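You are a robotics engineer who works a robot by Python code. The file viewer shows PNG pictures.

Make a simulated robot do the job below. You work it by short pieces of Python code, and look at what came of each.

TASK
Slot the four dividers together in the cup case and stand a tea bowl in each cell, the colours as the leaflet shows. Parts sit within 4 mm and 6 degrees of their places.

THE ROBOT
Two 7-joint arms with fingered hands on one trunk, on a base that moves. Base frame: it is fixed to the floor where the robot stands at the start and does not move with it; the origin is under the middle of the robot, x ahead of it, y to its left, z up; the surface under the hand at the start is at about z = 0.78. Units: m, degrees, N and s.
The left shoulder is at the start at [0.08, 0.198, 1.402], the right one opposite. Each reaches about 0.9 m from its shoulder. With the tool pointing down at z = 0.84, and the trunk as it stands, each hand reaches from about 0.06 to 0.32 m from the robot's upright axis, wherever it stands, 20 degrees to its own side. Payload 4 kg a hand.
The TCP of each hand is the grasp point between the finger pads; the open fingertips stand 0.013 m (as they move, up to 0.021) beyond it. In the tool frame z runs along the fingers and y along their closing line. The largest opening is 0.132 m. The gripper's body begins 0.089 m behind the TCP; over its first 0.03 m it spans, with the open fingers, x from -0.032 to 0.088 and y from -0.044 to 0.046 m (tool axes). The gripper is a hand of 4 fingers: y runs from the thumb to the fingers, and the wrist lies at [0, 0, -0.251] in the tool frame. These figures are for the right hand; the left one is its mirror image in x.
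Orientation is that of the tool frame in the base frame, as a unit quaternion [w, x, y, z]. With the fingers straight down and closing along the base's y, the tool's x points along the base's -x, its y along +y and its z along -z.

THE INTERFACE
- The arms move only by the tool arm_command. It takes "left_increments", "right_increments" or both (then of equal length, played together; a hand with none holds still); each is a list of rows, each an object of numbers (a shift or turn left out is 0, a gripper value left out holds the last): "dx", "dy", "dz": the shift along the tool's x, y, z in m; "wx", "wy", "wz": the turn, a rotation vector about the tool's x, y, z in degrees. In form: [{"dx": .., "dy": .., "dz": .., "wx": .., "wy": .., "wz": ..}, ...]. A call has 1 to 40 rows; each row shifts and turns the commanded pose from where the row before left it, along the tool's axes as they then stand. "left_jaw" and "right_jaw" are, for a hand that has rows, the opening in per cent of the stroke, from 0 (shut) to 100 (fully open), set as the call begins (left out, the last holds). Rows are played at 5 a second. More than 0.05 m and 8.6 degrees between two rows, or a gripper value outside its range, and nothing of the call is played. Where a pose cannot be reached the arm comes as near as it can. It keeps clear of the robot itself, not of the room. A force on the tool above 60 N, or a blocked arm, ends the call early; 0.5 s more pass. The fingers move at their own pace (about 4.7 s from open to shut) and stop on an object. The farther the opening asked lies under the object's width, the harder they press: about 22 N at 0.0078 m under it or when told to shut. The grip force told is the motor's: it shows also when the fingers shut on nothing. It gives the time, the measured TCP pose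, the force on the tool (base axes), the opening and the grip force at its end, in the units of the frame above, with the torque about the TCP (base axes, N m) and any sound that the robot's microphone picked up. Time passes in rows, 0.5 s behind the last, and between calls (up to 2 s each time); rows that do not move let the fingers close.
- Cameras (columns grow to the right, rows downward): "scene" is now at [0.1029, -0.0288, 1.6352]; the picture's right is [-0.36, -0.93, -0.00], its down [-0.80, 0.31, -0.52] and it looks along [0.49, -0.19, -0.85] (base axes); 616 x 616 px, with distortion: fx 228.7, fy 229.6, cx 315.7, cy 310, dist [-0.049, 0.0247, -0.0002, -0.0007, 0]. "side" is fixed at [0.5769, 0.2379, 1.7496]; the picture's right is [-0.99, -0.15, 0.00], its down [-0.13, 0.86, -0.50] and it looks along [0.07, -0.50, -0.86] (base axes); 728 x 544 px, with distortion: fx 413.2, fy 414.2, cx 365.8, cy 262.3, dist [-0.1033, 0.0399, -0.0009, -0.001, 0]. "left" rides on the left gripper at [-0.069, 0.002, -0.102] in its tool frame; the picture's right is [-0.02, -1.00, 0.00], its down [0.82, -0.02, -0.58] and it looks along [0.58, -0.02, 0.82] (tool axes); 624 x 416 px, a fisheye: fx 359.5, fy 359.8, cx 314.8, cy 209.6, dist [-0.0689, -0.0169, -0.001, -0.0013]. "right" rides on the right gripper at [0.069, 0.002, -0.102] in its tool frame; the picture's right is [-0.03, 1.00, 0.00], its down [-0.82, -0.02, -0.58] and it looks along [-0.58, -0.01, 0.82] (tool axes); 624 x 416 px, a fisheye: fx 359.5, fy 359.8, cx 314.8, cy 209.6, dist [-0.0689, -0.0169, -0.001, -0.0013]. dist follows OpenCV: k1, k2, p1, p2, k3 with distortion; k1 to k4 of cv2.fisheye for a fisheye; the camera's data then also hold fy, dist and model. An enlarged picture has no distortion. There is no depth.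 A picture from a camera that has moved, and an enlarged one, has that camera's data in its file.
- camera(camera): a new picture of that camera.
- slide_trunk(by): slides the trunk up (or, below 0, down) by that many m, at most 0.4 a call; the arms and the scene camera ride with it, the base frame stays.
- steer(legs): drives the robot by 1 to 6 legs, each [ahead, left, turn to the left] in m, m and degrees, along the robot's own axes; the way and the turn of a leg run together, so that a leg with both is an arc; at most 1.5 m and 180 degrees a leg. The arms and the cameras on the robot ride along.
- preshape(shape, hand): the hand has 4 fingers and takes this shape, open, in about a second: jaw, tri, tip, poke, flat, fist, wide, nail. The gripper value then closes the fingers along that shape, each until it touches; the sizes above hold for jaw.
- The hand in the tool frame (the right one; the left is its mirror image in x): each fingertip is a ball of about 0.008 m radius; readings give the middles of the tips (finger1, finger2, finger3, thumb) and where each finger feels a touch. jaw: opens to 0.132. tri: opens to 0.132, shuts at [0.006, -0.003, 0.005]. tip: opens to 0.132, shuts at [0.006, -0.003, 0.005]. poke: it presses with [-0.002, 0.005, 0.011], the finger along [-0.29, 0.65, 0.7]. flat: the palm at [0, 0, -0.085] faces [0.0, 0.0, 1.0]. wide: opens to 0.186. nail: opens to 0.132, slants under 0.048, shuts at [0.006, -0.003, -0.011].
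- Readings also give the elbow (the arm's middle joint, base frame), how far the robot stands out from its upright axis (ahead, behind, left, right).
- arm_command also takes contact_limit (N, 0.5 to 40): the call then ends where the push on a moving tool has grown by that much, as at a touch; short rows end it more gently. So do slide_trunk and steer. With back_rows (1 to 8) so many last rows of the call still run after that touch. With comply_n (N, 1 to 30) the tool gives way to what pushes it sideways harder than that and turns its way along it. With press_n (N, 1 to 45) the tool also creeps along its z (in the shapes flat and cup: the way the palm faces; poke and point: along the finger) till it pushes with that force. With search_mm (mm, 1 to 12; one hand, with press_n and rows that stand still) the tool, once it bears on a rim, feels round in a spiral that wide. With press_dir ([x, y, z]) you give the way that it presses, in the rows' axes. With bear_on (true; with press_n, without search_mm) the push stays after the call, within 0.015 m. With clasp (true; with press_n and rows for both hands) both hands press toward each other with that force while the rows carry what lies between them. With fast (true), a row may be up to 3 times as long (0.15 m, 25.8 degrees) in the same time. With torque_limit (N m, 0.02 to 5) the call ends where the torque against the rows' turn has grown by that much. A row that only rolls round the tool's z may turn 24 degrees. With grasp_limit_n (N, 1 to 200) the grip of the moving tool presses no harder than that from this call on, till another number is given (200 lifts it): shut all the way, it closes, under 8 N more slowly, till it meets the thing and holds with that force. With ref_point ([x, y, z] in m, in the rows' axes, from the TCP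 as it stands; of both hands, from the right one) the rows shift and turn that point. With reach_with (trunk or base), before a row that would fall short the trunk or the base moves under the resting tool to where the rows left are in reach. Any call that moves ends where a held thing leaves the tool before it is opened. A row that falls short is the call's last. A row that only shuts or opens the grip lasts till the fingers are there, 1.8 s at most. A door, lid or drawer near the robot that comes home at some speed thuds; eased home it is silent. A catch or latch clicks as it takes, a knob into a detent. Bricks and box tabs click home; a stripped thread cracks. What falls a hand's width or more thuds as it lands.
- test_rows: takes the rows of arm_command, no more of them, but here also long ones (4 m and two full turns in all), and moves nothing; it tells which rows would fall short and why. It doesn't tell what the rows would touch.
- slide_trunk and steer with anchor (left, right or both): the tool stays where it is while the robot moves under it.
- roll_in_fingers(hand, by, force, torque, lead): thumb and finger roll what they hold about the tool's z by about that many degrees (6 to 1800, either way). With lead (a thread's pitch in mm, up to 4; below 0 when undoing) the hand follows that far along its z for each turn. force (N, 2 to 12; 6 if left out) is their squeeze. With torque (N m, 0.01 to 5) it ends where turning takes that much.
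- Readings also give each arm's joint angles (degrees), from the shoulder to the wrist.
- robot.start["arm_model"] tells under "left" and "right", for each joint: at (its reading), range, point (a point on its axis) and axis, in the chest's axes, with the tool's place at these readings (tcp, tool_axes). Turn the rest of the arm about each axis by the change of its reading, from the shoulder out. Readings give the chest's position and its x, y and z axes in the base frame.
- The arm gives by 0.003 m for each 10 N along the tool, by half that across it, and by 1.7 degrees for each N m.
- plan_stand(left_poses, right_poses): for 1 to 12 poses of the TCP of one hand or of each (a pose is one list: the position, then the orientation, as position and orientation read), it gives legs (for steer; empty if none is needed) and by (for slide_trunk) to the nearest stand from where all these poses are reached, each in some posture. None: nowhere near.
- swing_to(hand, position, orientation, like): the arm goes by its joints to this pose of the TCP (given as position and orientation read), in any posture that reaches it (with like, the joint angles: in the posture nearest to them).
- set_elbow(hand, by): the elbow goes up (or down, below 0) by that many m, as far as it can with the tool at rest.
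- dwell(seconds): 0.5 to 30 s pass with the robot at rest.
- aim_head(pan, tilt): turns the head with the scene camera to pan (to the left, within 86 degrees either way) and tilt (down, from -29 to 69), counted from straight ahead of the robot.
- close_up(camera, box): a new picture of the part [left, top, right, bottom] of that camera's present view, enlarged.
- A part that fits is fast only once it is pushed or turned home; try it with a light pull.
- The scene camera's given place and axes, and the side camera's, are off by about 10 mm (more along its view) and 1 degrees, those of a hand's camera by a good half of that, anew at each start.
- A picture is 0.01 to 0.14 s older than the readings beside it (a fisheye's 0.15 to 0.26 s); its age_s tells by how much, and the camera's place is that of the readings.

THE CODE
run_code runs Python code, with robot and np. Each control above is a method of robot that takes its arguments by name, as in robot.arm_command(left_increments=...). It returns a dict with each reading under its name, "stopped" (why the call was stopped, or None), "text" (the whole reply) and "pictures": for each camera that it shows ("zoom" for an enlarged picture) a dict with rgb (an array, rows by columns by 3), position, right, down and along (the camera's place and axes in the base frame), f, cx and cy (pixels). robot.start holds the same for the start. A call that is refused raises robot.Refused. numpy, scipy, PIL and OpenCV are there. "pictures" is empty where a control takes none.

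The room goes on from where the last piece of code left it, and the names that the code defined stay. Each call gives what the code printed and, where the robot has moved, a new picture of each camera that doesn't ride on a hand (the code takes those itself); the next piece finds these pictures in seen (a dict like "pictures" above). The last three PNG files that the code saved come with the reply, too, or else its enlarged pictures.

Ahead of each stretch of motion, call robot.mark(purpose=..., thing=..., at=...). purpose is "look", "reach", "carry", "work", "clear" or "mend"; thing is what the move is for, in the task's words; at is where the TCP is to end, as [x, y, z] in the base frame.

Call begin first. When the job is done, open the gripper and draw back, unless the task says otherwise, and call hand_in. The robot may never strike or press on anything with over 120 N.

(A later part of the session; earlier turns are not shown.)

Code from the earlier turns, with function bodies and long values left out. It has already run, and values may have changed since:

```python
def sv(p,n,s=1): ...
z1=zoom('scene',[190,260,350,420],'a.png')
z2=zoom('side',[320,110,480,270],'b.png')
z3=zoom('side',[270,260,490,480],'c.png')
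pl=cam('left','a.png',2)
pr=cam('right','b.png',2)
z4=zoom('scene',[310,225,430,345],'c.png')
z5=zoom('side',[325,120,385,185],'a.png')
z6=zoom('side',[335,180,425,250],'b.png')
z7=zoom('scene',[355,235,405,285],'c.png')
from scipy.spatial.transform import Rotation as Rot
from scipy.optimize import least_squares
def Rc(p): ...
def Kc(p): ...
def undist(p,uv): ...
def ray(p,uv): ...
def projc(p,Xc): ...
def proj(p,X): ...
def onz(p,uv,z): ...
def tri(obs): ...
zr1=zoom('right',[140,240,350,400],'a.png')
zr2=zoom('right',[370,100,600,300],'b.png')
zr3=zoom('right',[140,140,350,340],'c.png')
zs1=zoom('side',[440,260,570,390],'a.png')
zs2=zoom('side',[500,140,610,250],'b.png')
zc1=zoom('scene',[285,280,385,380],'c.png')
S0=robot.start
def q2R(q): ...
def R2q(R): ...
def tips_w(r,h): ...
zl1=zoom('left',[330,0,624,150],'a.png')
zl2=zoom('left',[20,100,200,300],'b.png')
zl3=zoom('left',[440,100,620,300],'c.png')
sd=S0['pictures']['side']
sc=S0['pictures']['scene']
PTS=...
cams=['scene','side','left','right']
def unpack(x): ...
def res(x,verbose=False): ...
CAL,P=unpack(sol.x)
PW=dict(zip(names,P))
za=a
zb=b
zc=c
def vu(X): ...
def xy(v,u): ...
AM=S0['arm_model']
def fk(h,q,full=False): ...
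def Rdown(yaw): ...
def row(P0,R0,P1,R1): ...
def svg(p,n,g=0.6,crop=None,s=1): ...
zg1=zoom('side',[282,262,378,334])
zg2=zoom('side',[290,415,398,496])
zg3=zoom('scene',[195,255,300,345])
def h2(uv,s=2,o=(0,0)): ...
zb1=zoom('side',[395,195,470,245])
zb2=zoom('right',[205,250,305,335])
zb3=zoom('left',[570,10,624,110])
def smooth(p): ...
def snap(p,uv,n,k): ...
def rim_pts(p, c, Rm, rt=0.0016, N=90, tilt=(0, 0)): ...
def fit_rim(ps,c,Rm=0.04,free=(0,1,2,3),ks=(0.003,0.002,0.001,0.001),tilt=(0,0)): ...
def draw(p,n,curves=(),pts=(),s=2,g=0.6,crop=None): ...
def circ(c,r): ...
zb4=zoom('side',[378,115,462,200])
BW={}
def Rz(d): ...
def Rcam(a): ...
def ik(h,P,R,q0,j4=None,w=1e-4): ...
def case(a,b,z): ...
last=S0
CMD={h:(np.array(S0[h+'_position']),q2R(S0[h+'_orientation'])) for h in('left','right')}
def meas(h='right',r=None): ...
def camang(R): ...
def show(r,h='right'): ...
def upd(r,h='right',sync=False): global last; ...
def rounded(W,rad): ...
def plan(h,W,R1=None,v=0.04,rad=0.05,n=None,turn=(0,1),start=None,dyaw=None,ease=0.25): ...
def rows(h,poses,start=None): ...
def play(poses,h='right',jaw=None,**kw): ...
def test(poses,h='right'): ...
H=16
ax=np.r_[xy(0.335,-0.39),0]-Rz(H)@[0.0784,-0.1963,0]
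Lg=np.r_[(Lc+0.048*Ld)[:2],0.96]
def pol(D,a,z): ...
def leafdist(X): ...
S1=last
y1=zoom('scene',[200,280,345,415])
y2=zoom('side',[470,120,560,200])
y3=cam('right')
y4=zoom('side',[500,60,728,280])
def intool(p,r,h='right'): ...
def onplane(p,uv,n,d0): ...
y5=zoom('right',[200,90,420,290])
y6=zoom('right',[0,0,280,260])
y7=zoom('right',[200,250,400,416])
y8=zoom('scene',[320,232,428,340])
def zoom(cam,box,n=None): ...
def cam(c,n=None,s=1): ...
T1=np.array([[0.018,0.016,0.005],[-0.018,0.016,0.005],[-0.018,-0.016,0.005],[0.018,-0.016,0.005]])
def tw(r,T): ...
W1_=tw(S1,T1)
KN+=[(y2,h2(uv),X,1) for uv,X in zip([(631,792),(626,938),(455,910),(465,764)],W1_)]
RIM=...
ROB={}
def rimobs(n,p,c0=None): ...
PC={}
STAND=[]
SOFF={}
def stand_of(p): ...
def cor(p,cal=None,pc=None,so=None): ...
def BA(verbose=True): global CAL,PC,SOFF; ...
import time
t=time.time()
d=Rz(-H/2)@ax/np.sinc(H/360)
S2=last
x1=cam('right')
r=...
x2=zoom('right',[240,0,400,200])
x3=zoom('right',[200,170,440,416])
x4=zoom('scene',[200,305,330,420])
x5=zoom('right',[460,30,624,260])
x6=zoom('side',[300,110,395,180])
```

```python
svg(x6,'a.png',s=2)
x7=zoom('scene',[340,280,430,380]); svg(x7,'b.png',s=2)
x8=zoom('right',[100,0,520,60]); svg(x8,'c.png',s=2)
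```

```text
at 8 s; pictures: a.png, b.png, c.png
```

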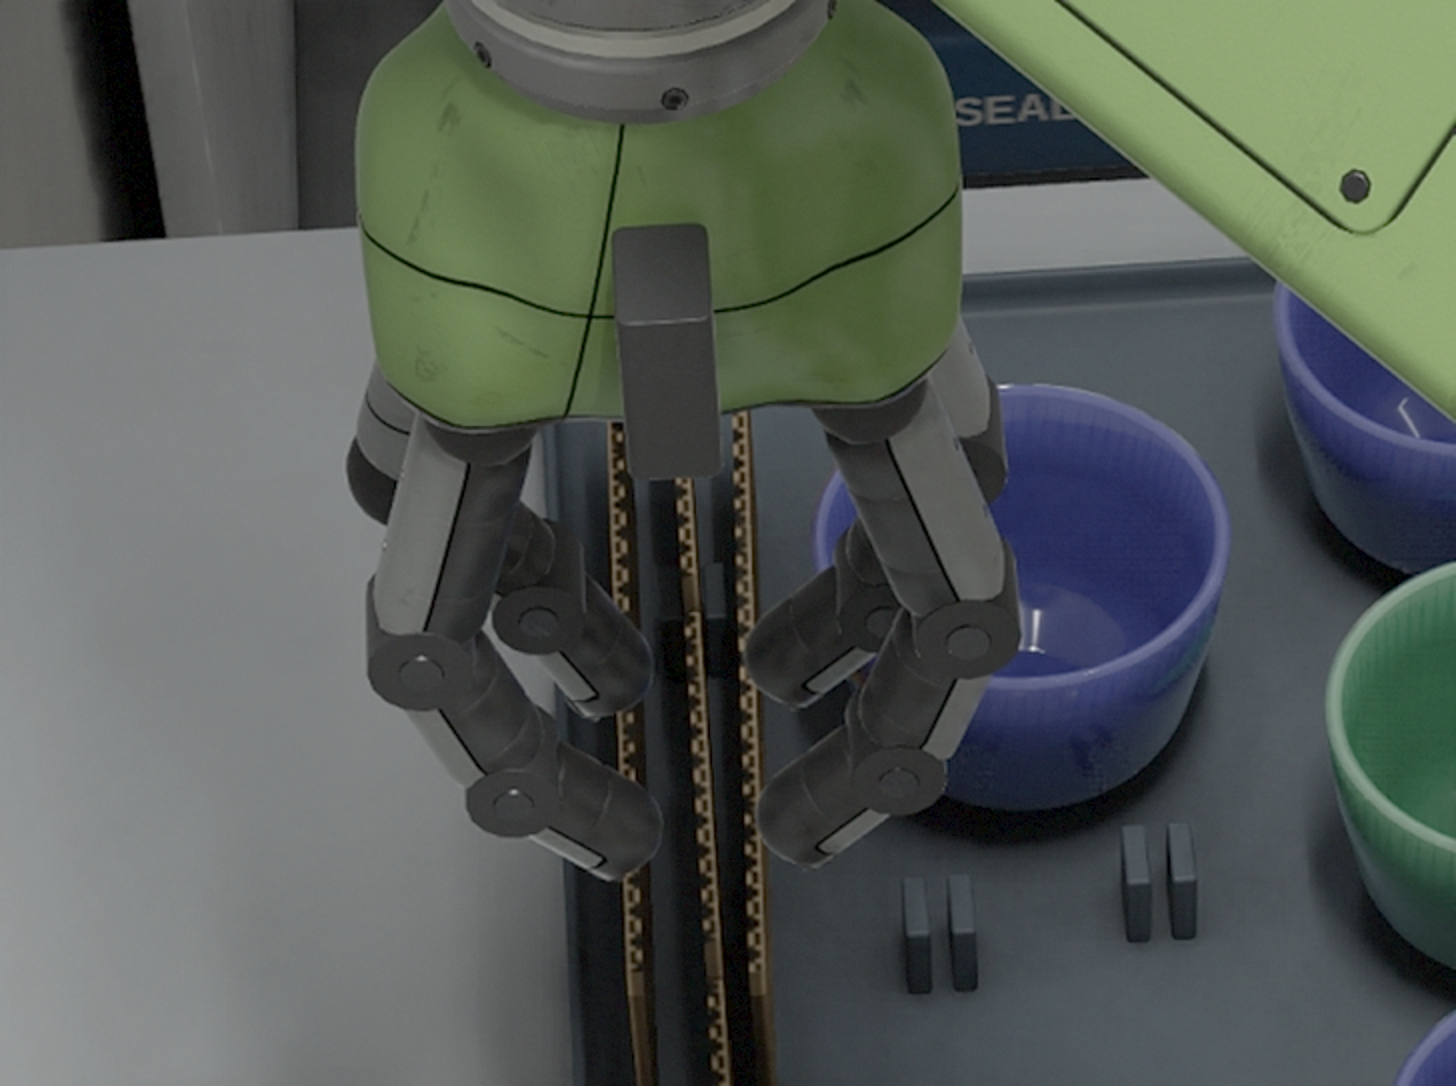

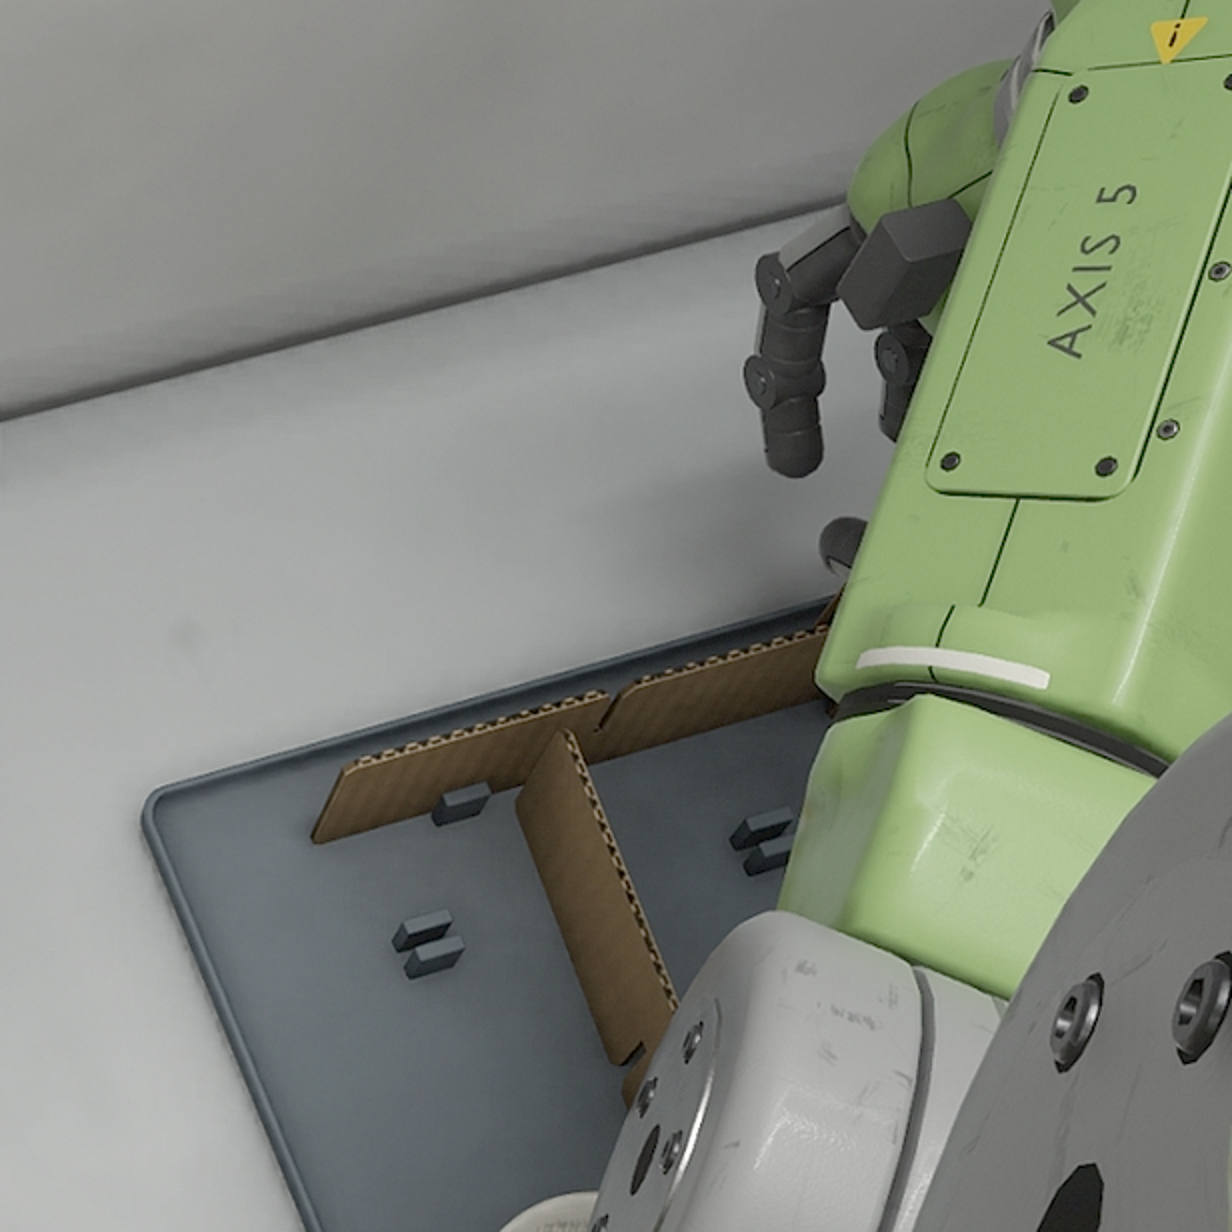

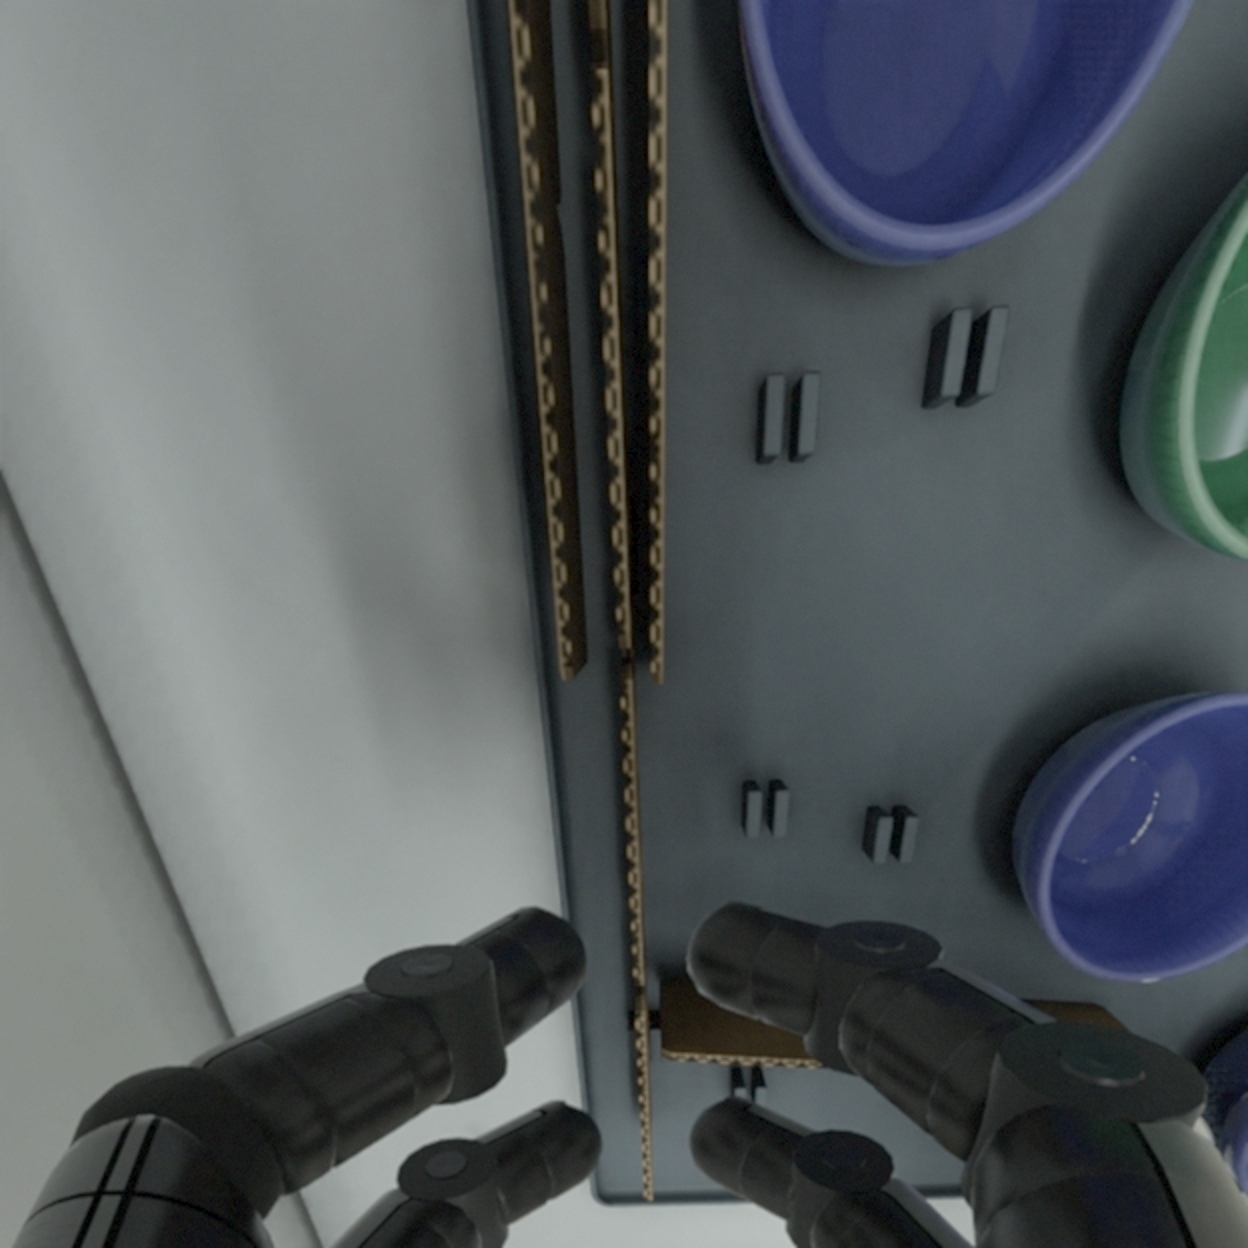

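```python
PTS['boxFL']+=[(x4,h2((60,498)))]; PTS['boxFR']+=[(x4,h2((1006,201)))]
PTS['boxNR']=[(zg1,h2((1289,289))),(x4,h2((1175,617))),(x3,h2((748,869)))]
PTS['boxNL']=[(zg2,h2((1356,470))),(x4,h2((122,1000)))]
PTS['boxNRb']=[(x4,h2((1167,671))),(x3,h2((730,656)))]
PTS['boxNLb']=[(x4,h2((190,1033))),(zg2,h2((1339,507)))]
PTS['floorFR']=[(x4,h2((1002,278))),(zg1,h2((172,617)))]
PTS['floorFL']=[(x4,h2((129,561))),(zg3,h2((161,777))),(x3,h2((338,1225)))]
PTS['Lnt']+=[(x3,h2((597,379))),(x7,h2((355,761)))]
PTS['Cft']+=[(x2,h2((651,1184))),(x7,h2((571,739)))]
PTS['Ant']+=[(x2,h2((387,191)))]; PTS['Bnt']+=[(x2,h2((617,205)))]
PTS['Ls1']=[(x2,h2((572.5,1035))),(x7,h2((618,686))),(y6,h2((292,1062)))]
PTS['Ls2']=[(x2,h2((535,168))),(z7,(128,264)),(z5,(294.5,436))]
PTS['Ls3']=[(z7,(310,173)),(z5,(282.5,235))]
ROB['Bl2'].append(rimobs('Bl2',x5)); ROB['W2'].append(rimobs('W2',x5)); ROB['Bl3'].append(rimobs('Bl3',x8))
Mp=np.array([0.0692,0.002,-0.1018]); MR=Rot.from_rotvec(np.radians([-27.43,-28.07,88.335])).as_matrix()
def tcp_of(p): R=Rc(p)@MR.T; return p['position']-R@Mp,R
def twp(p,T): P,R=tcp_of(p); return P+np.array(T)@R.T
KN=[k for k in KN if k[0] is not pr and k[0] is not y5 and k[0] is not y2]
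KN+=[(y5,h2(uv),X,1.2) for uv,X in zip([(897,368),(877,848),(427,857),(362,380)],twp(y5,T1))]
KN+=[(y2,h2(uv),X,1) for uv,X in zip([(631,792),(626,938),(455,910),(465,764)],twp(y5,T1))]
BA()
print('tips by hand cam pose',twp(cor(x1),T1))
print('f3',tri([(cor(x6),h2((615,828))),(cor(x7),h2((795,448)))]),'f2',tri([(cor(x6),h2((805,817))),(cor(x7),h2((847,546)))]))
print(proj(cor(x6),twp(cor(x1),T1))*2+.5)
```

```text
boxFL [0.7368 0.2144 0.8468] [0.3 1.  0.2 0.2]
boxFR [ 0.8473 -0.1572  0.8455] [0.1 0.7 0.4]
leafTR [ 0.5358 -0.2357  1.0461] [0.2 0.3 0.2]
leafTL [0.4322 0.1704 1.0446] [0.4 0.3]
leafBR [ 0.3897 -0.2722  0.7834] [0.9 0.7]
fig1 [ 0.4324 -0.246   0.8722] [1.4 0.2 0.7 0.6 0.7 0.3]
fig2 [ 0.3997 -0.2546  0.8136] [0.4 0.7 0.4 0.7]
fig3 [ 0.3994 -0.1142  0.872 ] [0.8 2.8 7.3 2.5 0.6]
fig4 [ 0.3657 -0.122   0.8123] [0.2 1.2 1.1 0.  0.2]
Lnt [ 0.7319 -0.3706  0.8453] [1.2 0.6 1.3 0.7 0.5 0.9]
Lnb [ 0.7301 -0.3674  0.788 ] [0.5 0.1 0.4 0.7]
Lft [ 0.8142 -0.7305  0.8455] [0.9 1.1]
Aft [ 0.8249 -0.7207  0.8456] [0.3 0.3]
Ant [ 0.7876 -0.5473  0.8442] [4.1 0.8 2.8 0.9]
Bft [ 0.7998 -0.7252  0.8449] [1.1 0.8]
Bnt [ 0.7646 -0.5506  0.8441] [0.8 0.4 3.4 0.3]
Cft [ 0.737  -0.4384  0.8448] [0.7 0.5 1.  1.2 0.5 2.8]
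Cnt [ 0.5576 -0.4612  0.8458] [0.7 0.1 1.5 3.6 3.2]
Cslot [ 0.6474 -0.4474  0.8169] [0.1 0.4 0.6 0.3]
tabFR [ 1.0097 -0.7787  0.7816] [0.9 0.7]
trayNL [ 0.4029 -0.3935  0.7914] [0.3 0.5 1.2 0.5]
boxNR [ 0.6608 -0.2118  0.8473] [0.2 0.6 0.6]
boxNL [0.5505 0.1588 0.8476] [0.5 1.4]
boxNRb [ 0.6608 -0.212   0.782 ] [0.2 0.3]
boxNLb [0.5503 0.1589 0.7801] [0.9 0.3]
floorFR [ 0.8435 -0.1547  0.7829] [0.4 0.1]
floorFL [0.7348 0.2107 0.7843] [0.5 0.4 1.8]
Ls1 [ 0.7519 -0.4586  0.845 ] [0.5 1.1 0.5]
Ls2 [ 0.7733 -0.5521  0.843 ] [0.4 1.3 0.2]
Ls3 [ 0.794  -0.6438  0.8454] [0.4 0.4]
W1 [ 0.5568 -0.4116  0.8418] [0.39, 0.46, 0.29, 0.28, 0.14]
Bl1 [ 0.4715 -0.4519  0.8423] [0.57, 0.7, 0.23]
Bl2 [ 0.6015 -0.5347  0.8416] [0.2, 0.31, 0.39, 0.24, 0.52]
Bl3 [ 0.7332 -0.6717  0.8418] [0.56, 0.53, 0.22, 3.67]
W2 [ 0.5077 -0.5721  0.8418] [0.2, 0.32, 0.35]
G1 [ 0.6262 -0.6416  0.8412] [0.26, 0.36, 0.19]
G2 [ 0.521  -0.6658  0.8413] [0.32, 0.35]
Bl4 [ 0.6506 -0.7469  0.8422] [0.22, 0.38]
[[4.0, -3.8], [4.2, -4.9], [-7.1, -0.9], [-1.2, -1.8], [-5.4, -3.1], [1.0, -1.2], [-0.3, 1.6], [-0.7, -1.9], [-1.0, -3.2], [-0.1, -0.3], [1.0, 0.2], [-1.9, -3.9], [-1.7, -3.9], [2.1, 0.4], [0.3, 1.6], [-1.2, 0.6], [-1.9, 0.9], [-1.5, 2.3]]
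scene [ 0.0098 -0.0004  0.0063] [ 0.8747  0.2017 -1.564 ]
side [-0.0059  0.0031  0.0065] [-0.5019 -0.7591  0.0479]
left [-0.0016 -0.0022  0.0016] [ 0.3419 -0.1754  0.4728]
right [0.0005 0.0021 0.0048] [-0.0031  0.0425 -0.0634]
('left', 0.0) [ 0.1  0.1 -0. ] [-0.04 -0.01 -0.  ]
('right', 0.0) [0.1 1.  0. ] [-0.05  0.01 -0.04]
('right', 5.5) [-0.4  1.4  0.3] [-0.09 -0.05  0.01]
('right', 8.3) [ 0.2  1.6 -0.5] [ 0.05 -0.03  0.06]
('scene', 0.0) [ 0.1  0.1 -0. ] [ 0.02 -0.01 -0.  ]
('scene', 5.5) [-0.1  0.1 -0.1] [0.01 0.   0.02]
('scene', 8.3) [ 0.  -0.1  0.3] [ 0.03  0.01 -0.01]
Rm 0.040235823709121446 stand {1: array([-0.0005,  0.0015, -0.0019])}
tips by hand cam pose [[ 0.746  -0.5205  0.9528]
 [ 0.7382 -0.4853  0.9528]
 [ 0.7695 -0.4784  0.9528]
 [ 0.7772 -0.5136  0.9528]]
f3 (array([ 0.7725, -0.4831,  0.9535]), array([0.0006, 0.0006])) f2 (array([ 0.7407, -0.4892,  0.9539]), array([0.0001, 0.0001]))
[[805.5409 682.8942]
 [815.3994 840.0919]
 [625.7508 850.4711]
 [619.0449 693.0019]]
at 8 s; pictures: none, as the robot has not moved
```

```python
ZERO={c:np.zeros(6) for c in cams}
def truth(p): return tcp_of(cor(p,ZERO,{}))
def intool(p):
    P,R=truth(p); q=cor(p); q['position']=R.T@(q['position']-P)
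    for k in('right','down','along'): q[k]=R.T@q[k]
    return q
P,R=truth(x1); print(P,camang(R),R[:,2],meas()[0])
t5=intool(y5)
print('finger mid',onplane(t5,h2([(629.5,374)]),[1,0,0],0.018),onplane(t5,h2([(652,852)]),[1,0,0],-0.018))
E=np.r_[onz(cor(x8),h2([(601,80),(610,330),(621,620)]),0.845),onz(cor(x2),h2([(539,230),(552,600),(571,995)]),0.845),onz(cor(x3),h2([(597,375)]),0.845)]
print((E-P)@R)
for k in('Lnt','Ls1','Ls2','Ls3','Lft','Lnb','Ant','Aft','Bnt','Bft','Cft'): print(k,(PW[k]-P)@R)
print('A',(onz(cor(x8),h2([(519,10),(567,660)]),0.845)-P)@R,'B',(onz(cor(x8),h2([(657,10),(657,660)]),0.845)-P)@R)
```

```text
[ 0.7595 -0.5046  0.9592] 282.4414662995961 [ 0.0005  0.0013 -1.    ] [ 0.7607 -0.5058  0.9581]
finger mid [[ 0.018  -0.0006  0.0011]] [[-0.018  -0.0003  0.0016]]
[[ 0.1394 -0.0035  0.114 ]
 [ 0.1077 -0.0036  0.1141]
 [ 0.0577 -0.0037  0.1141]
 [ 0.0444 -0.0029  0.1141]
 [ 0.0082 -0.0029  0.1142]
 [-0.0406 -0.0024  0.1142]
 [-0.1356 -0.0017  0.1143]]
Lnt [-0.1366 -0.0018  0.114 ]
Ls1 [-0.0464 -0.0025  0.1142]
Ls2 [ 0.0496 -0.0032  0.1162]
Ls3 [ 0.1436 -0.0036  0.1136]
Lft [ 0.2325 -0.0047  0.1134]
Lnb [-0.14   -0.0008  0.1714]
Ant [ 0.048  -0.0181  0.115 ]
Aft [ 0.2253 -0.0172  0.1133]
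Bnt [0.0462 0.005  0.115 ]
Bft [0.2243 0.0082 0.114 ]
Cft [-0.0693  0.0078  0.1144]
A [[ 0.1473 -0.0174  0.114 ]
 [ 0.0496 -0.0178  0.1141]] B [[0.1466 0.0068 0.114 ]
 [0.049  0.005  0.1141]]
at 8 s; pictures: none, as the robot has not moved
```

```python
def sync():
    p=cam('right'); CMD['right']=truth(p); return p
P,R=truth(x1); CMD['right']=(P,R)
G=P+R@[0,-0.0021,0.114]; G[2]=0.830
robot.mark(purpose='reach',thing='long divider',at=G.tolist())
ps=plan('right',[G],Rcam(282.8),v=0.03); print(len(ps))
play(ps)
p=sync(); print(G,CMD['right'][0],camang(CMD['right'][1]),CMD['right'][1][:,2])
w1=zoom('right',[200,0,430,416]); svg(w1,'a.png',s=2)
w2=zoom('side',[310,150,400,240]); svg(w2,'b.png',s=2)
```

```text
6
t 9.9 stop None | P [ 0.7622 -0.5059  0.8312] cam 282.5 zax [-0.0003  0.0028] | F [-0.7, 0.2, -0.4] T [0.0, -0.01, -0.02] w 0.0166 g 0.2 | q [45.2, -11.8, 48.1, 52.8, 145.5, 108.2, -76.5] elb [0.4954, -0.3554, 1.1237] chest z 1.4019
    {"right joints allow a turn about the tool's z of": [250.0, -100.0]}
[ 0.7616 -0.504   0.83  ] [ 0.761  -0.5045  0.8311] 282.4658043677149 [ 0.0025  0.0005 -1.    ]
at 10 s; pictures: scene, side, a.png, b.png
```

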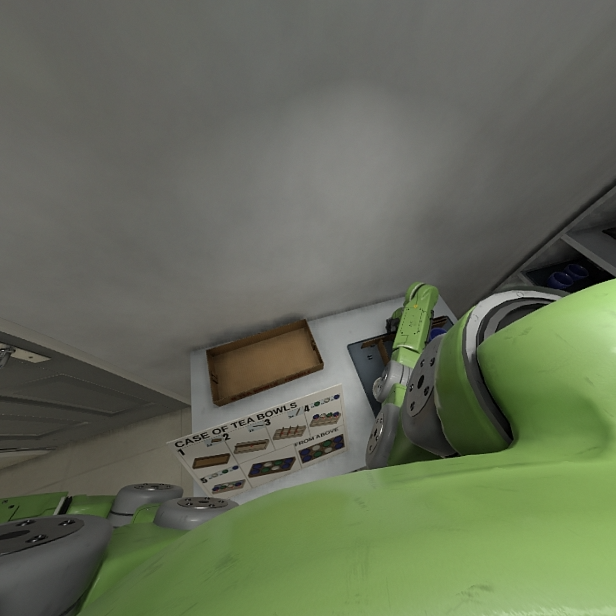

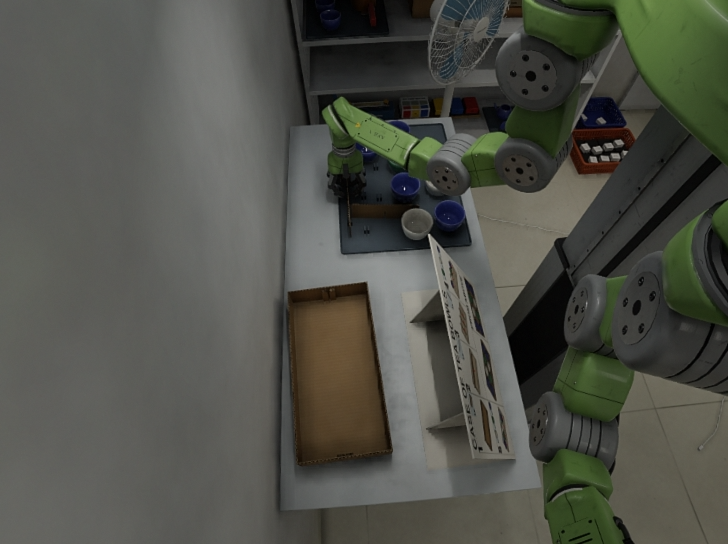

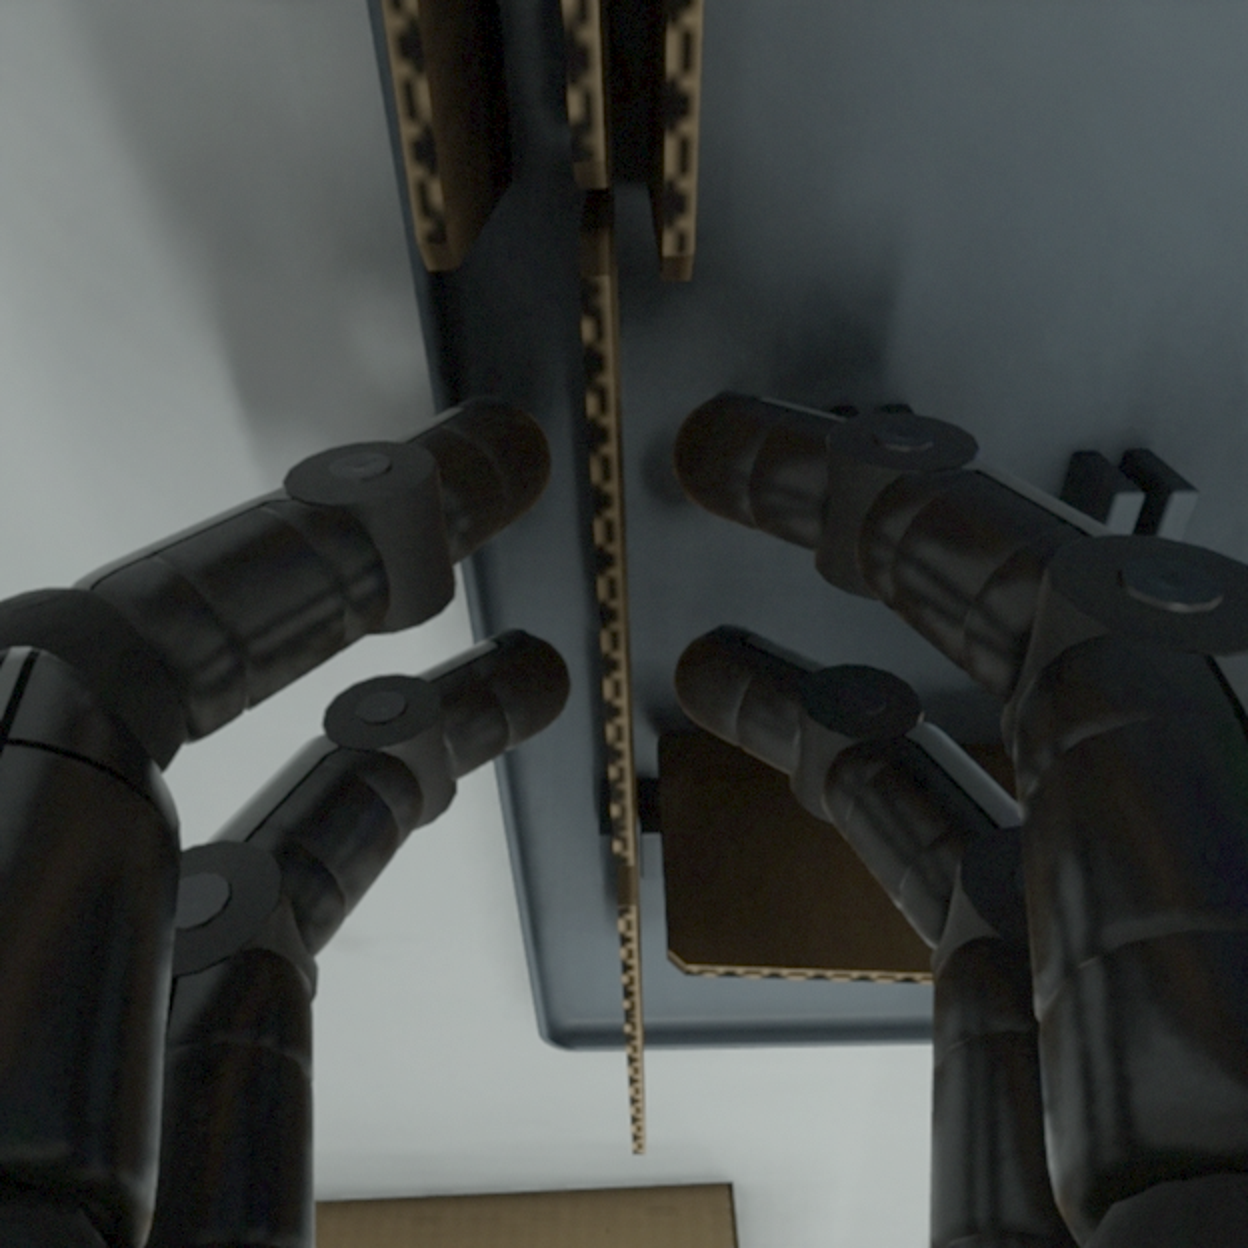

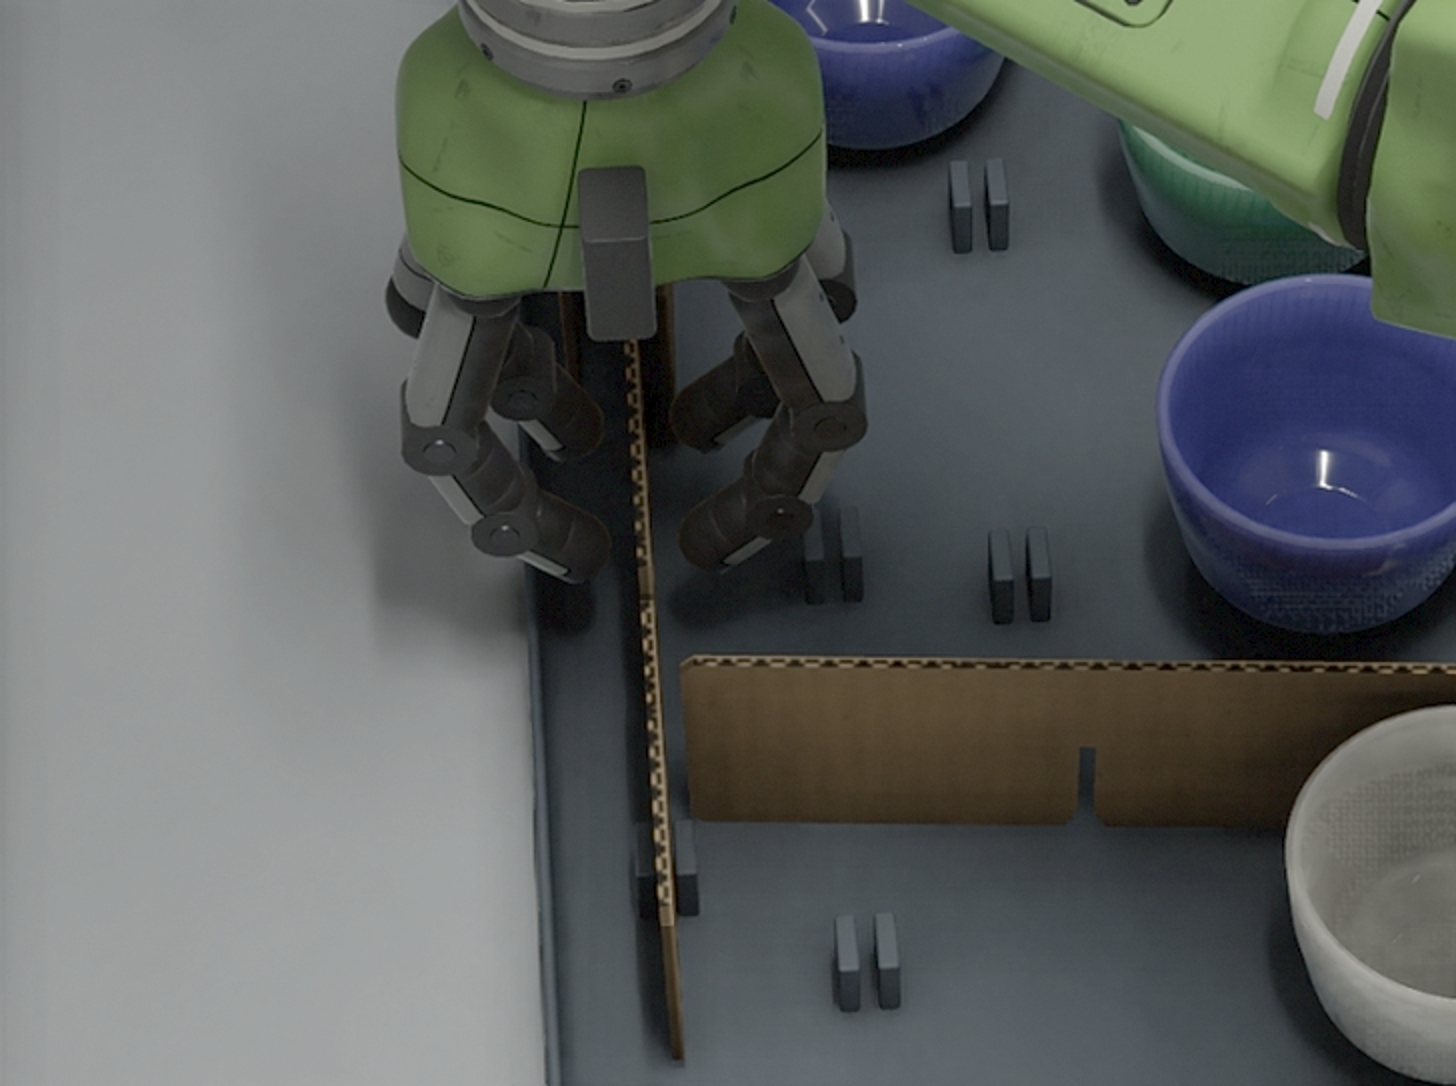

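```python
P,R=CMD['right']
ps=plan('right',[P+R@[0,-0.0002,0]],Rcam(282.8),n=3)
r=play(ps,jaw=0); print(r['right_fingertips'])
p=sync(); print(CMD['right'][0],camang(CMD['right'][1]),CMD['right'][1][:,2])
w3=zoom('right',[200,0,430,416]); svg(w3,'a.png',s=2)
w4=zoom('side',[310,120,400,245]); svg(w4,'b.png',s=2)
```

```text
t 10.9 stop None | P [ 0.7631 -0.5046  0.8296] cam 282.98 zax [ 0.0016 -0.0012] | F [0.2, -0.4, 2.7] T [-0.02, -0.01, -0.06] w 0.0 g 15.6 | q [45.0, -11.8, 48.1, 52.7, 145.4, 108.2, -76.8] elb [0.4954, -0.3554, 1.1237] chest z 1.402
    {'right_touch': [[0.0173, 0.0018, 0.006], [-0.0184, 0.002, 0.0044], [-0.0181, -0.0002, 0.0054], [0.0179, -0.0014, 0.0057]], "right joints allow a turn about the tool's z of": [250.0, -100.0]}
[[0.0179, 0.0097, 0.0068], [-0.0174, 0.0092, 0.0052], [-0.0176, -0.0071, 0.0063], [0.0181, -0.0083, 0.0057]]
[ 0.7626 -0.5043  0.8307] 282.9299492277152 [ 0.0027 -0.0007 -1.    ]
at 11 s; pictures: scene, side, a.png, b.png
```

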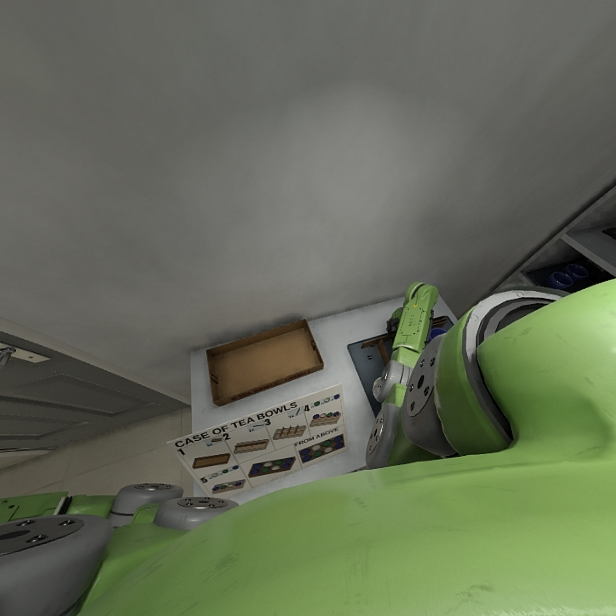

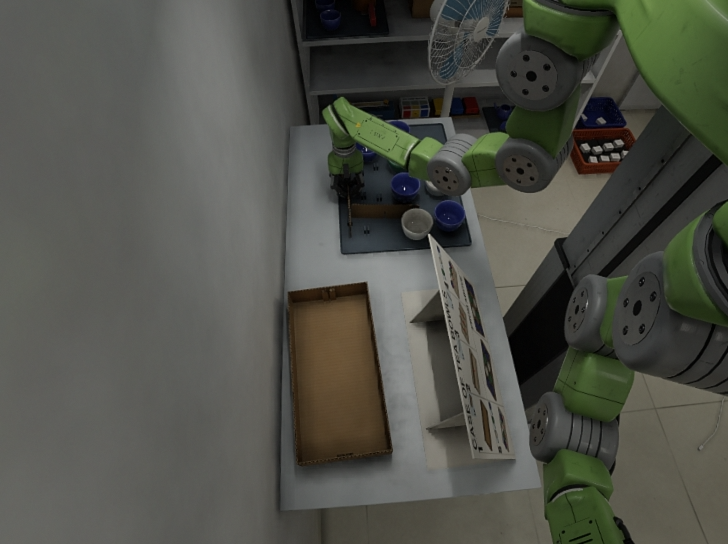

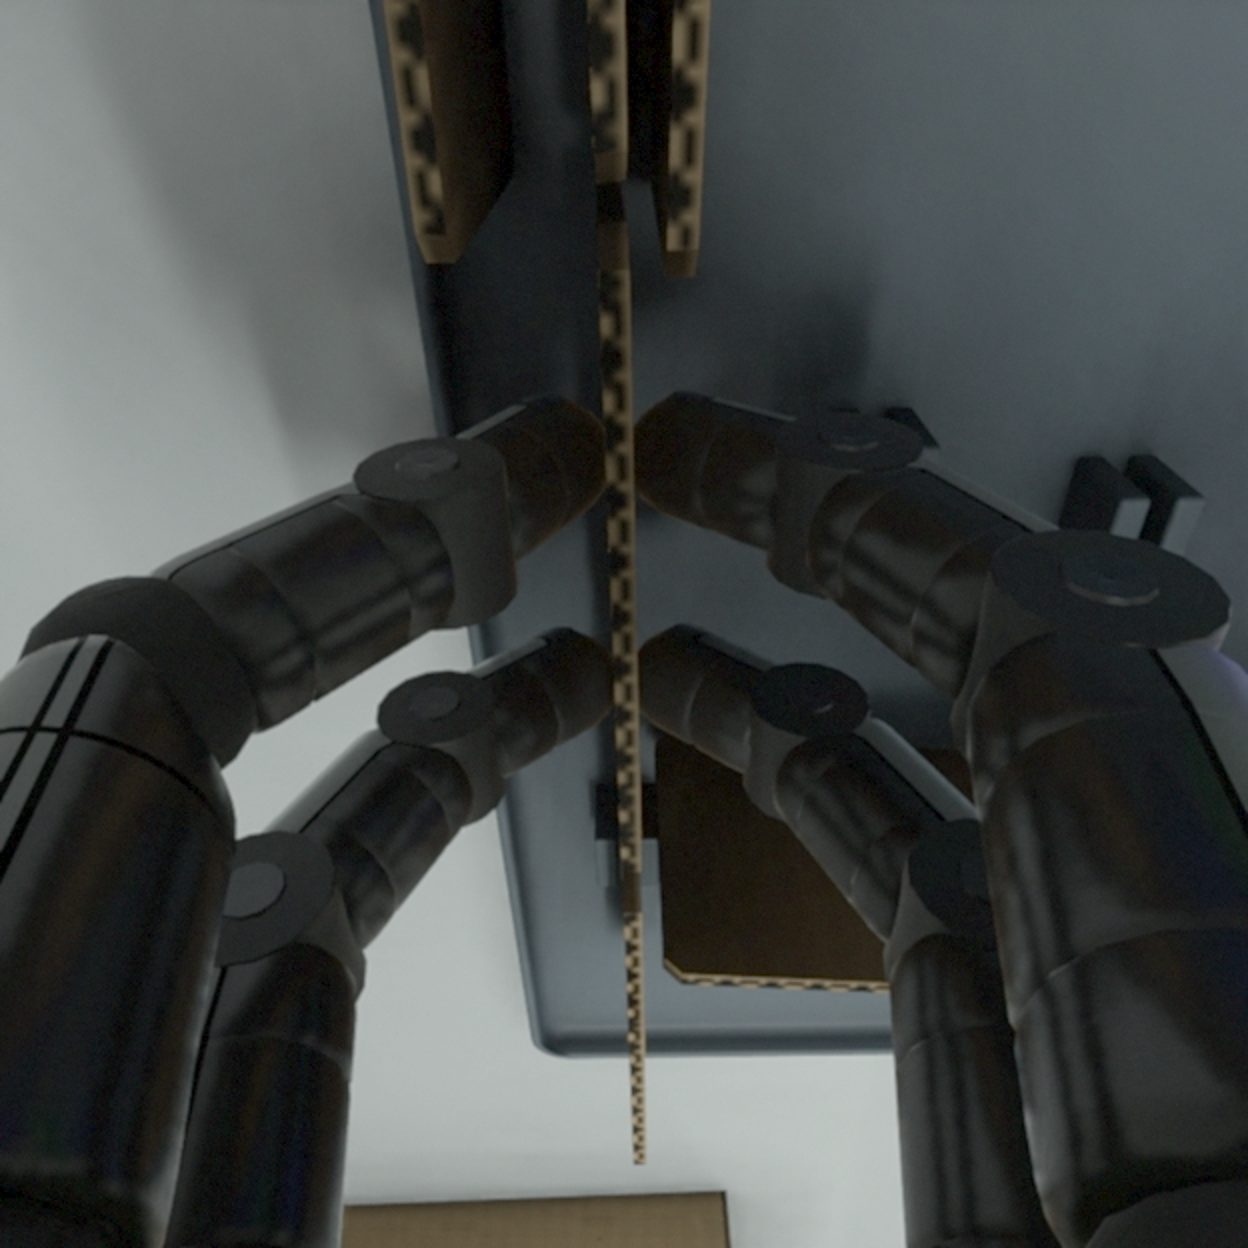

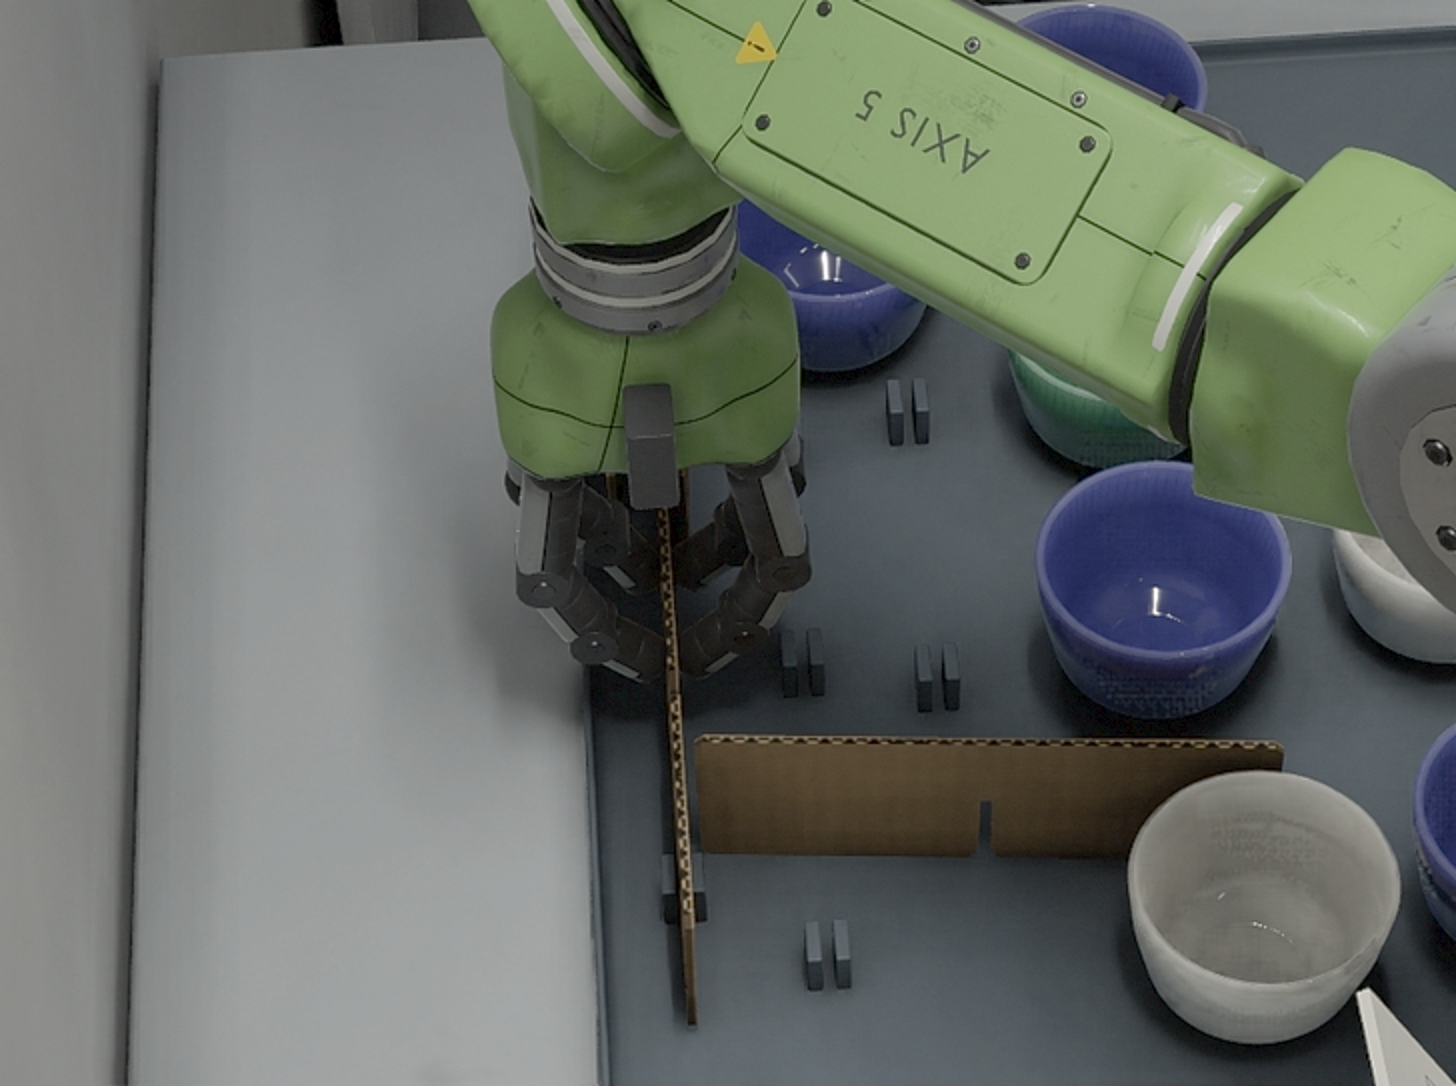

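```python
def chest(r=None):
    r=r or last; return np.array(r['chest position']),np.array(r['chest axes']).T
def jac(q):
    p,r=fk('right',q); J=np.zeros((6,7))
    for i in range(7):
        d=np.array(q,float); d[i]+=0.01; p2,r2=fk('right',d); J[:,i]=np.r_[p2-p,Rot.from_matrix(r2@r.T).as_rotvec()]/0.01
    return p,r,J
def simq(poses,r=None,q=None):
    r=r or last; q=np.array(r['right_joint angles'] if q is None else q,float); c,Rh=chest(r); out=[]
    for P,R in poses:
        Pc=Rh.T@(P-c); Rr=Rh.T@R
        for it in range(12):
            p,rr,J=jac(q); e=np.r_[Pc-p,Rot.from_matrix(Rr@rr.T).as_rotvec()]
            if np.linalg.norm(e)<2e-4: break
            dq=J.T@np.linalg.solve(J@J.T+1e-9*np.eye(6),e); q=q+dq*min(1,3/np.abs(dq).max())
            lo,hi=np.array(AM['right']['range']).T; q=np.clip(q,lo,hi)
        out.append(q.copy())
    return out
def armclear(q,r=None):
    c,Rh=chest(r); _,_,pts=fk('right',q,True); pts=pts@Rh.T+c
    w=pts[5]; d=(pts[4]-w)/np.linalg.norm(pts[4]-w)
    f=leafdist(w+np.linspace(0,0.25,26)[:,None]*d).min()-0.052
    e=leafdist(pts[3]).min()-0.065
    hnd=leafdist(w-np.linspace(0,0.25,11)[:,None]*[0,0,1]).min()-0.09
    return round(float(min(f,e,hnd)),3)
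P2,R2=meas('right',S2)
print(simq([(P2-[0,0,d],R2) for d in np.linspace(0.02,0.127,6)],S2)[-1])
C4=np.array([PW[k] for k in('boxFR','boxNR','boxNL','boxFL')]); CC=C4.mean(0)
d1=C4[2]+C4[3]-C4[0]-C4[1]; CA=np.degrees(np.arctan2(d1[1],d1[0]))-90; print(CC,CA,[np.linalg.norm(C4[i]-C4[i-1]).round(4) for i in range(4)])
P,R=CMD['right']
up=[(P+R@[0,y,0]+[0,0,z],R) for y,z in((-.0003,.004),(-.0008,.011),(-.002,.019),(-.003,.030),(-.003,.044),(-.003,.060))]
T=case(0,0.048,0.897)
car=plan('right',[up[-1][0]+[0,0,0.05],case(0,0.048,0.94),T],Rcam(CA+270),v=0.04,rad=[0.04,0.05],start=up[-1],turn=(0.1,0.9),ease=0.15)
dn=[(T-[0,0,d],car[-1][1]) for d in(0.02,0.045,0.07)]
qs=simq(up+car+dn); print([armclear(q) for q in qs]); print(qs[-4],qs[-1]); print(len(car),test(up+car+dn))
print([np.r_[vu(p),p[2]].round(3).tolist() for p,_ in car])
```

```text
[ 45.2987 -12.1744  48.6955  52.5722 145.5381 108.1821 -76.6126]
[0.6989 0.0011 0.8468] 16.56577780830702 [np.float64(0.3876), np.float64(0.1943), np.float64(0.3866), np.float64(0.1944)]
[0.085, 0.086, 0.087, 0.088, 0.09, 0.093, 0.095, 0.098, 0.094, 0.087, 0.076, 0.069, 0.061, 0.053, 0.045, 0.037, 0.03, 0.025, 0.021, 0.02, 0.023, 0.025, 0.018, 0.013, 0.005, -0.004, -0.011]
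[-36.8809   1.406   40.572   57.5127 137.0524 123.5945  -6.8623] [-36.8894   6.3656  29.2546  53.3671 145.4882 108.0503   1.5727]
18 every row is in reach
[[0.638, -0.657, 0.904], [0.639, -0.649, 0.929], [0.642, -0.614, 0.941], [0.644, -0.576, 0.941], [0.647, -0.538, 0.941], [0.65, -0.499, 0.941], [0.653, -0.461, 0.94], [0.656, -0.423, 0.94], [0.658, -0.385, 0.94], [0.661, -0.346, 0.94], [0.664, -0.308, 0.94], [0.667, -0.27, 0.94], [0.67, -0.231, 0.94], [0.672, -0.193, 0.94], [0.675, -0.155, 0.94], [0.678, -0.118, 0.932], [0.679, -0.104, 0.91], [0.679, -0.102, 0.897]]
at 11 s; pictures: scene, side
```

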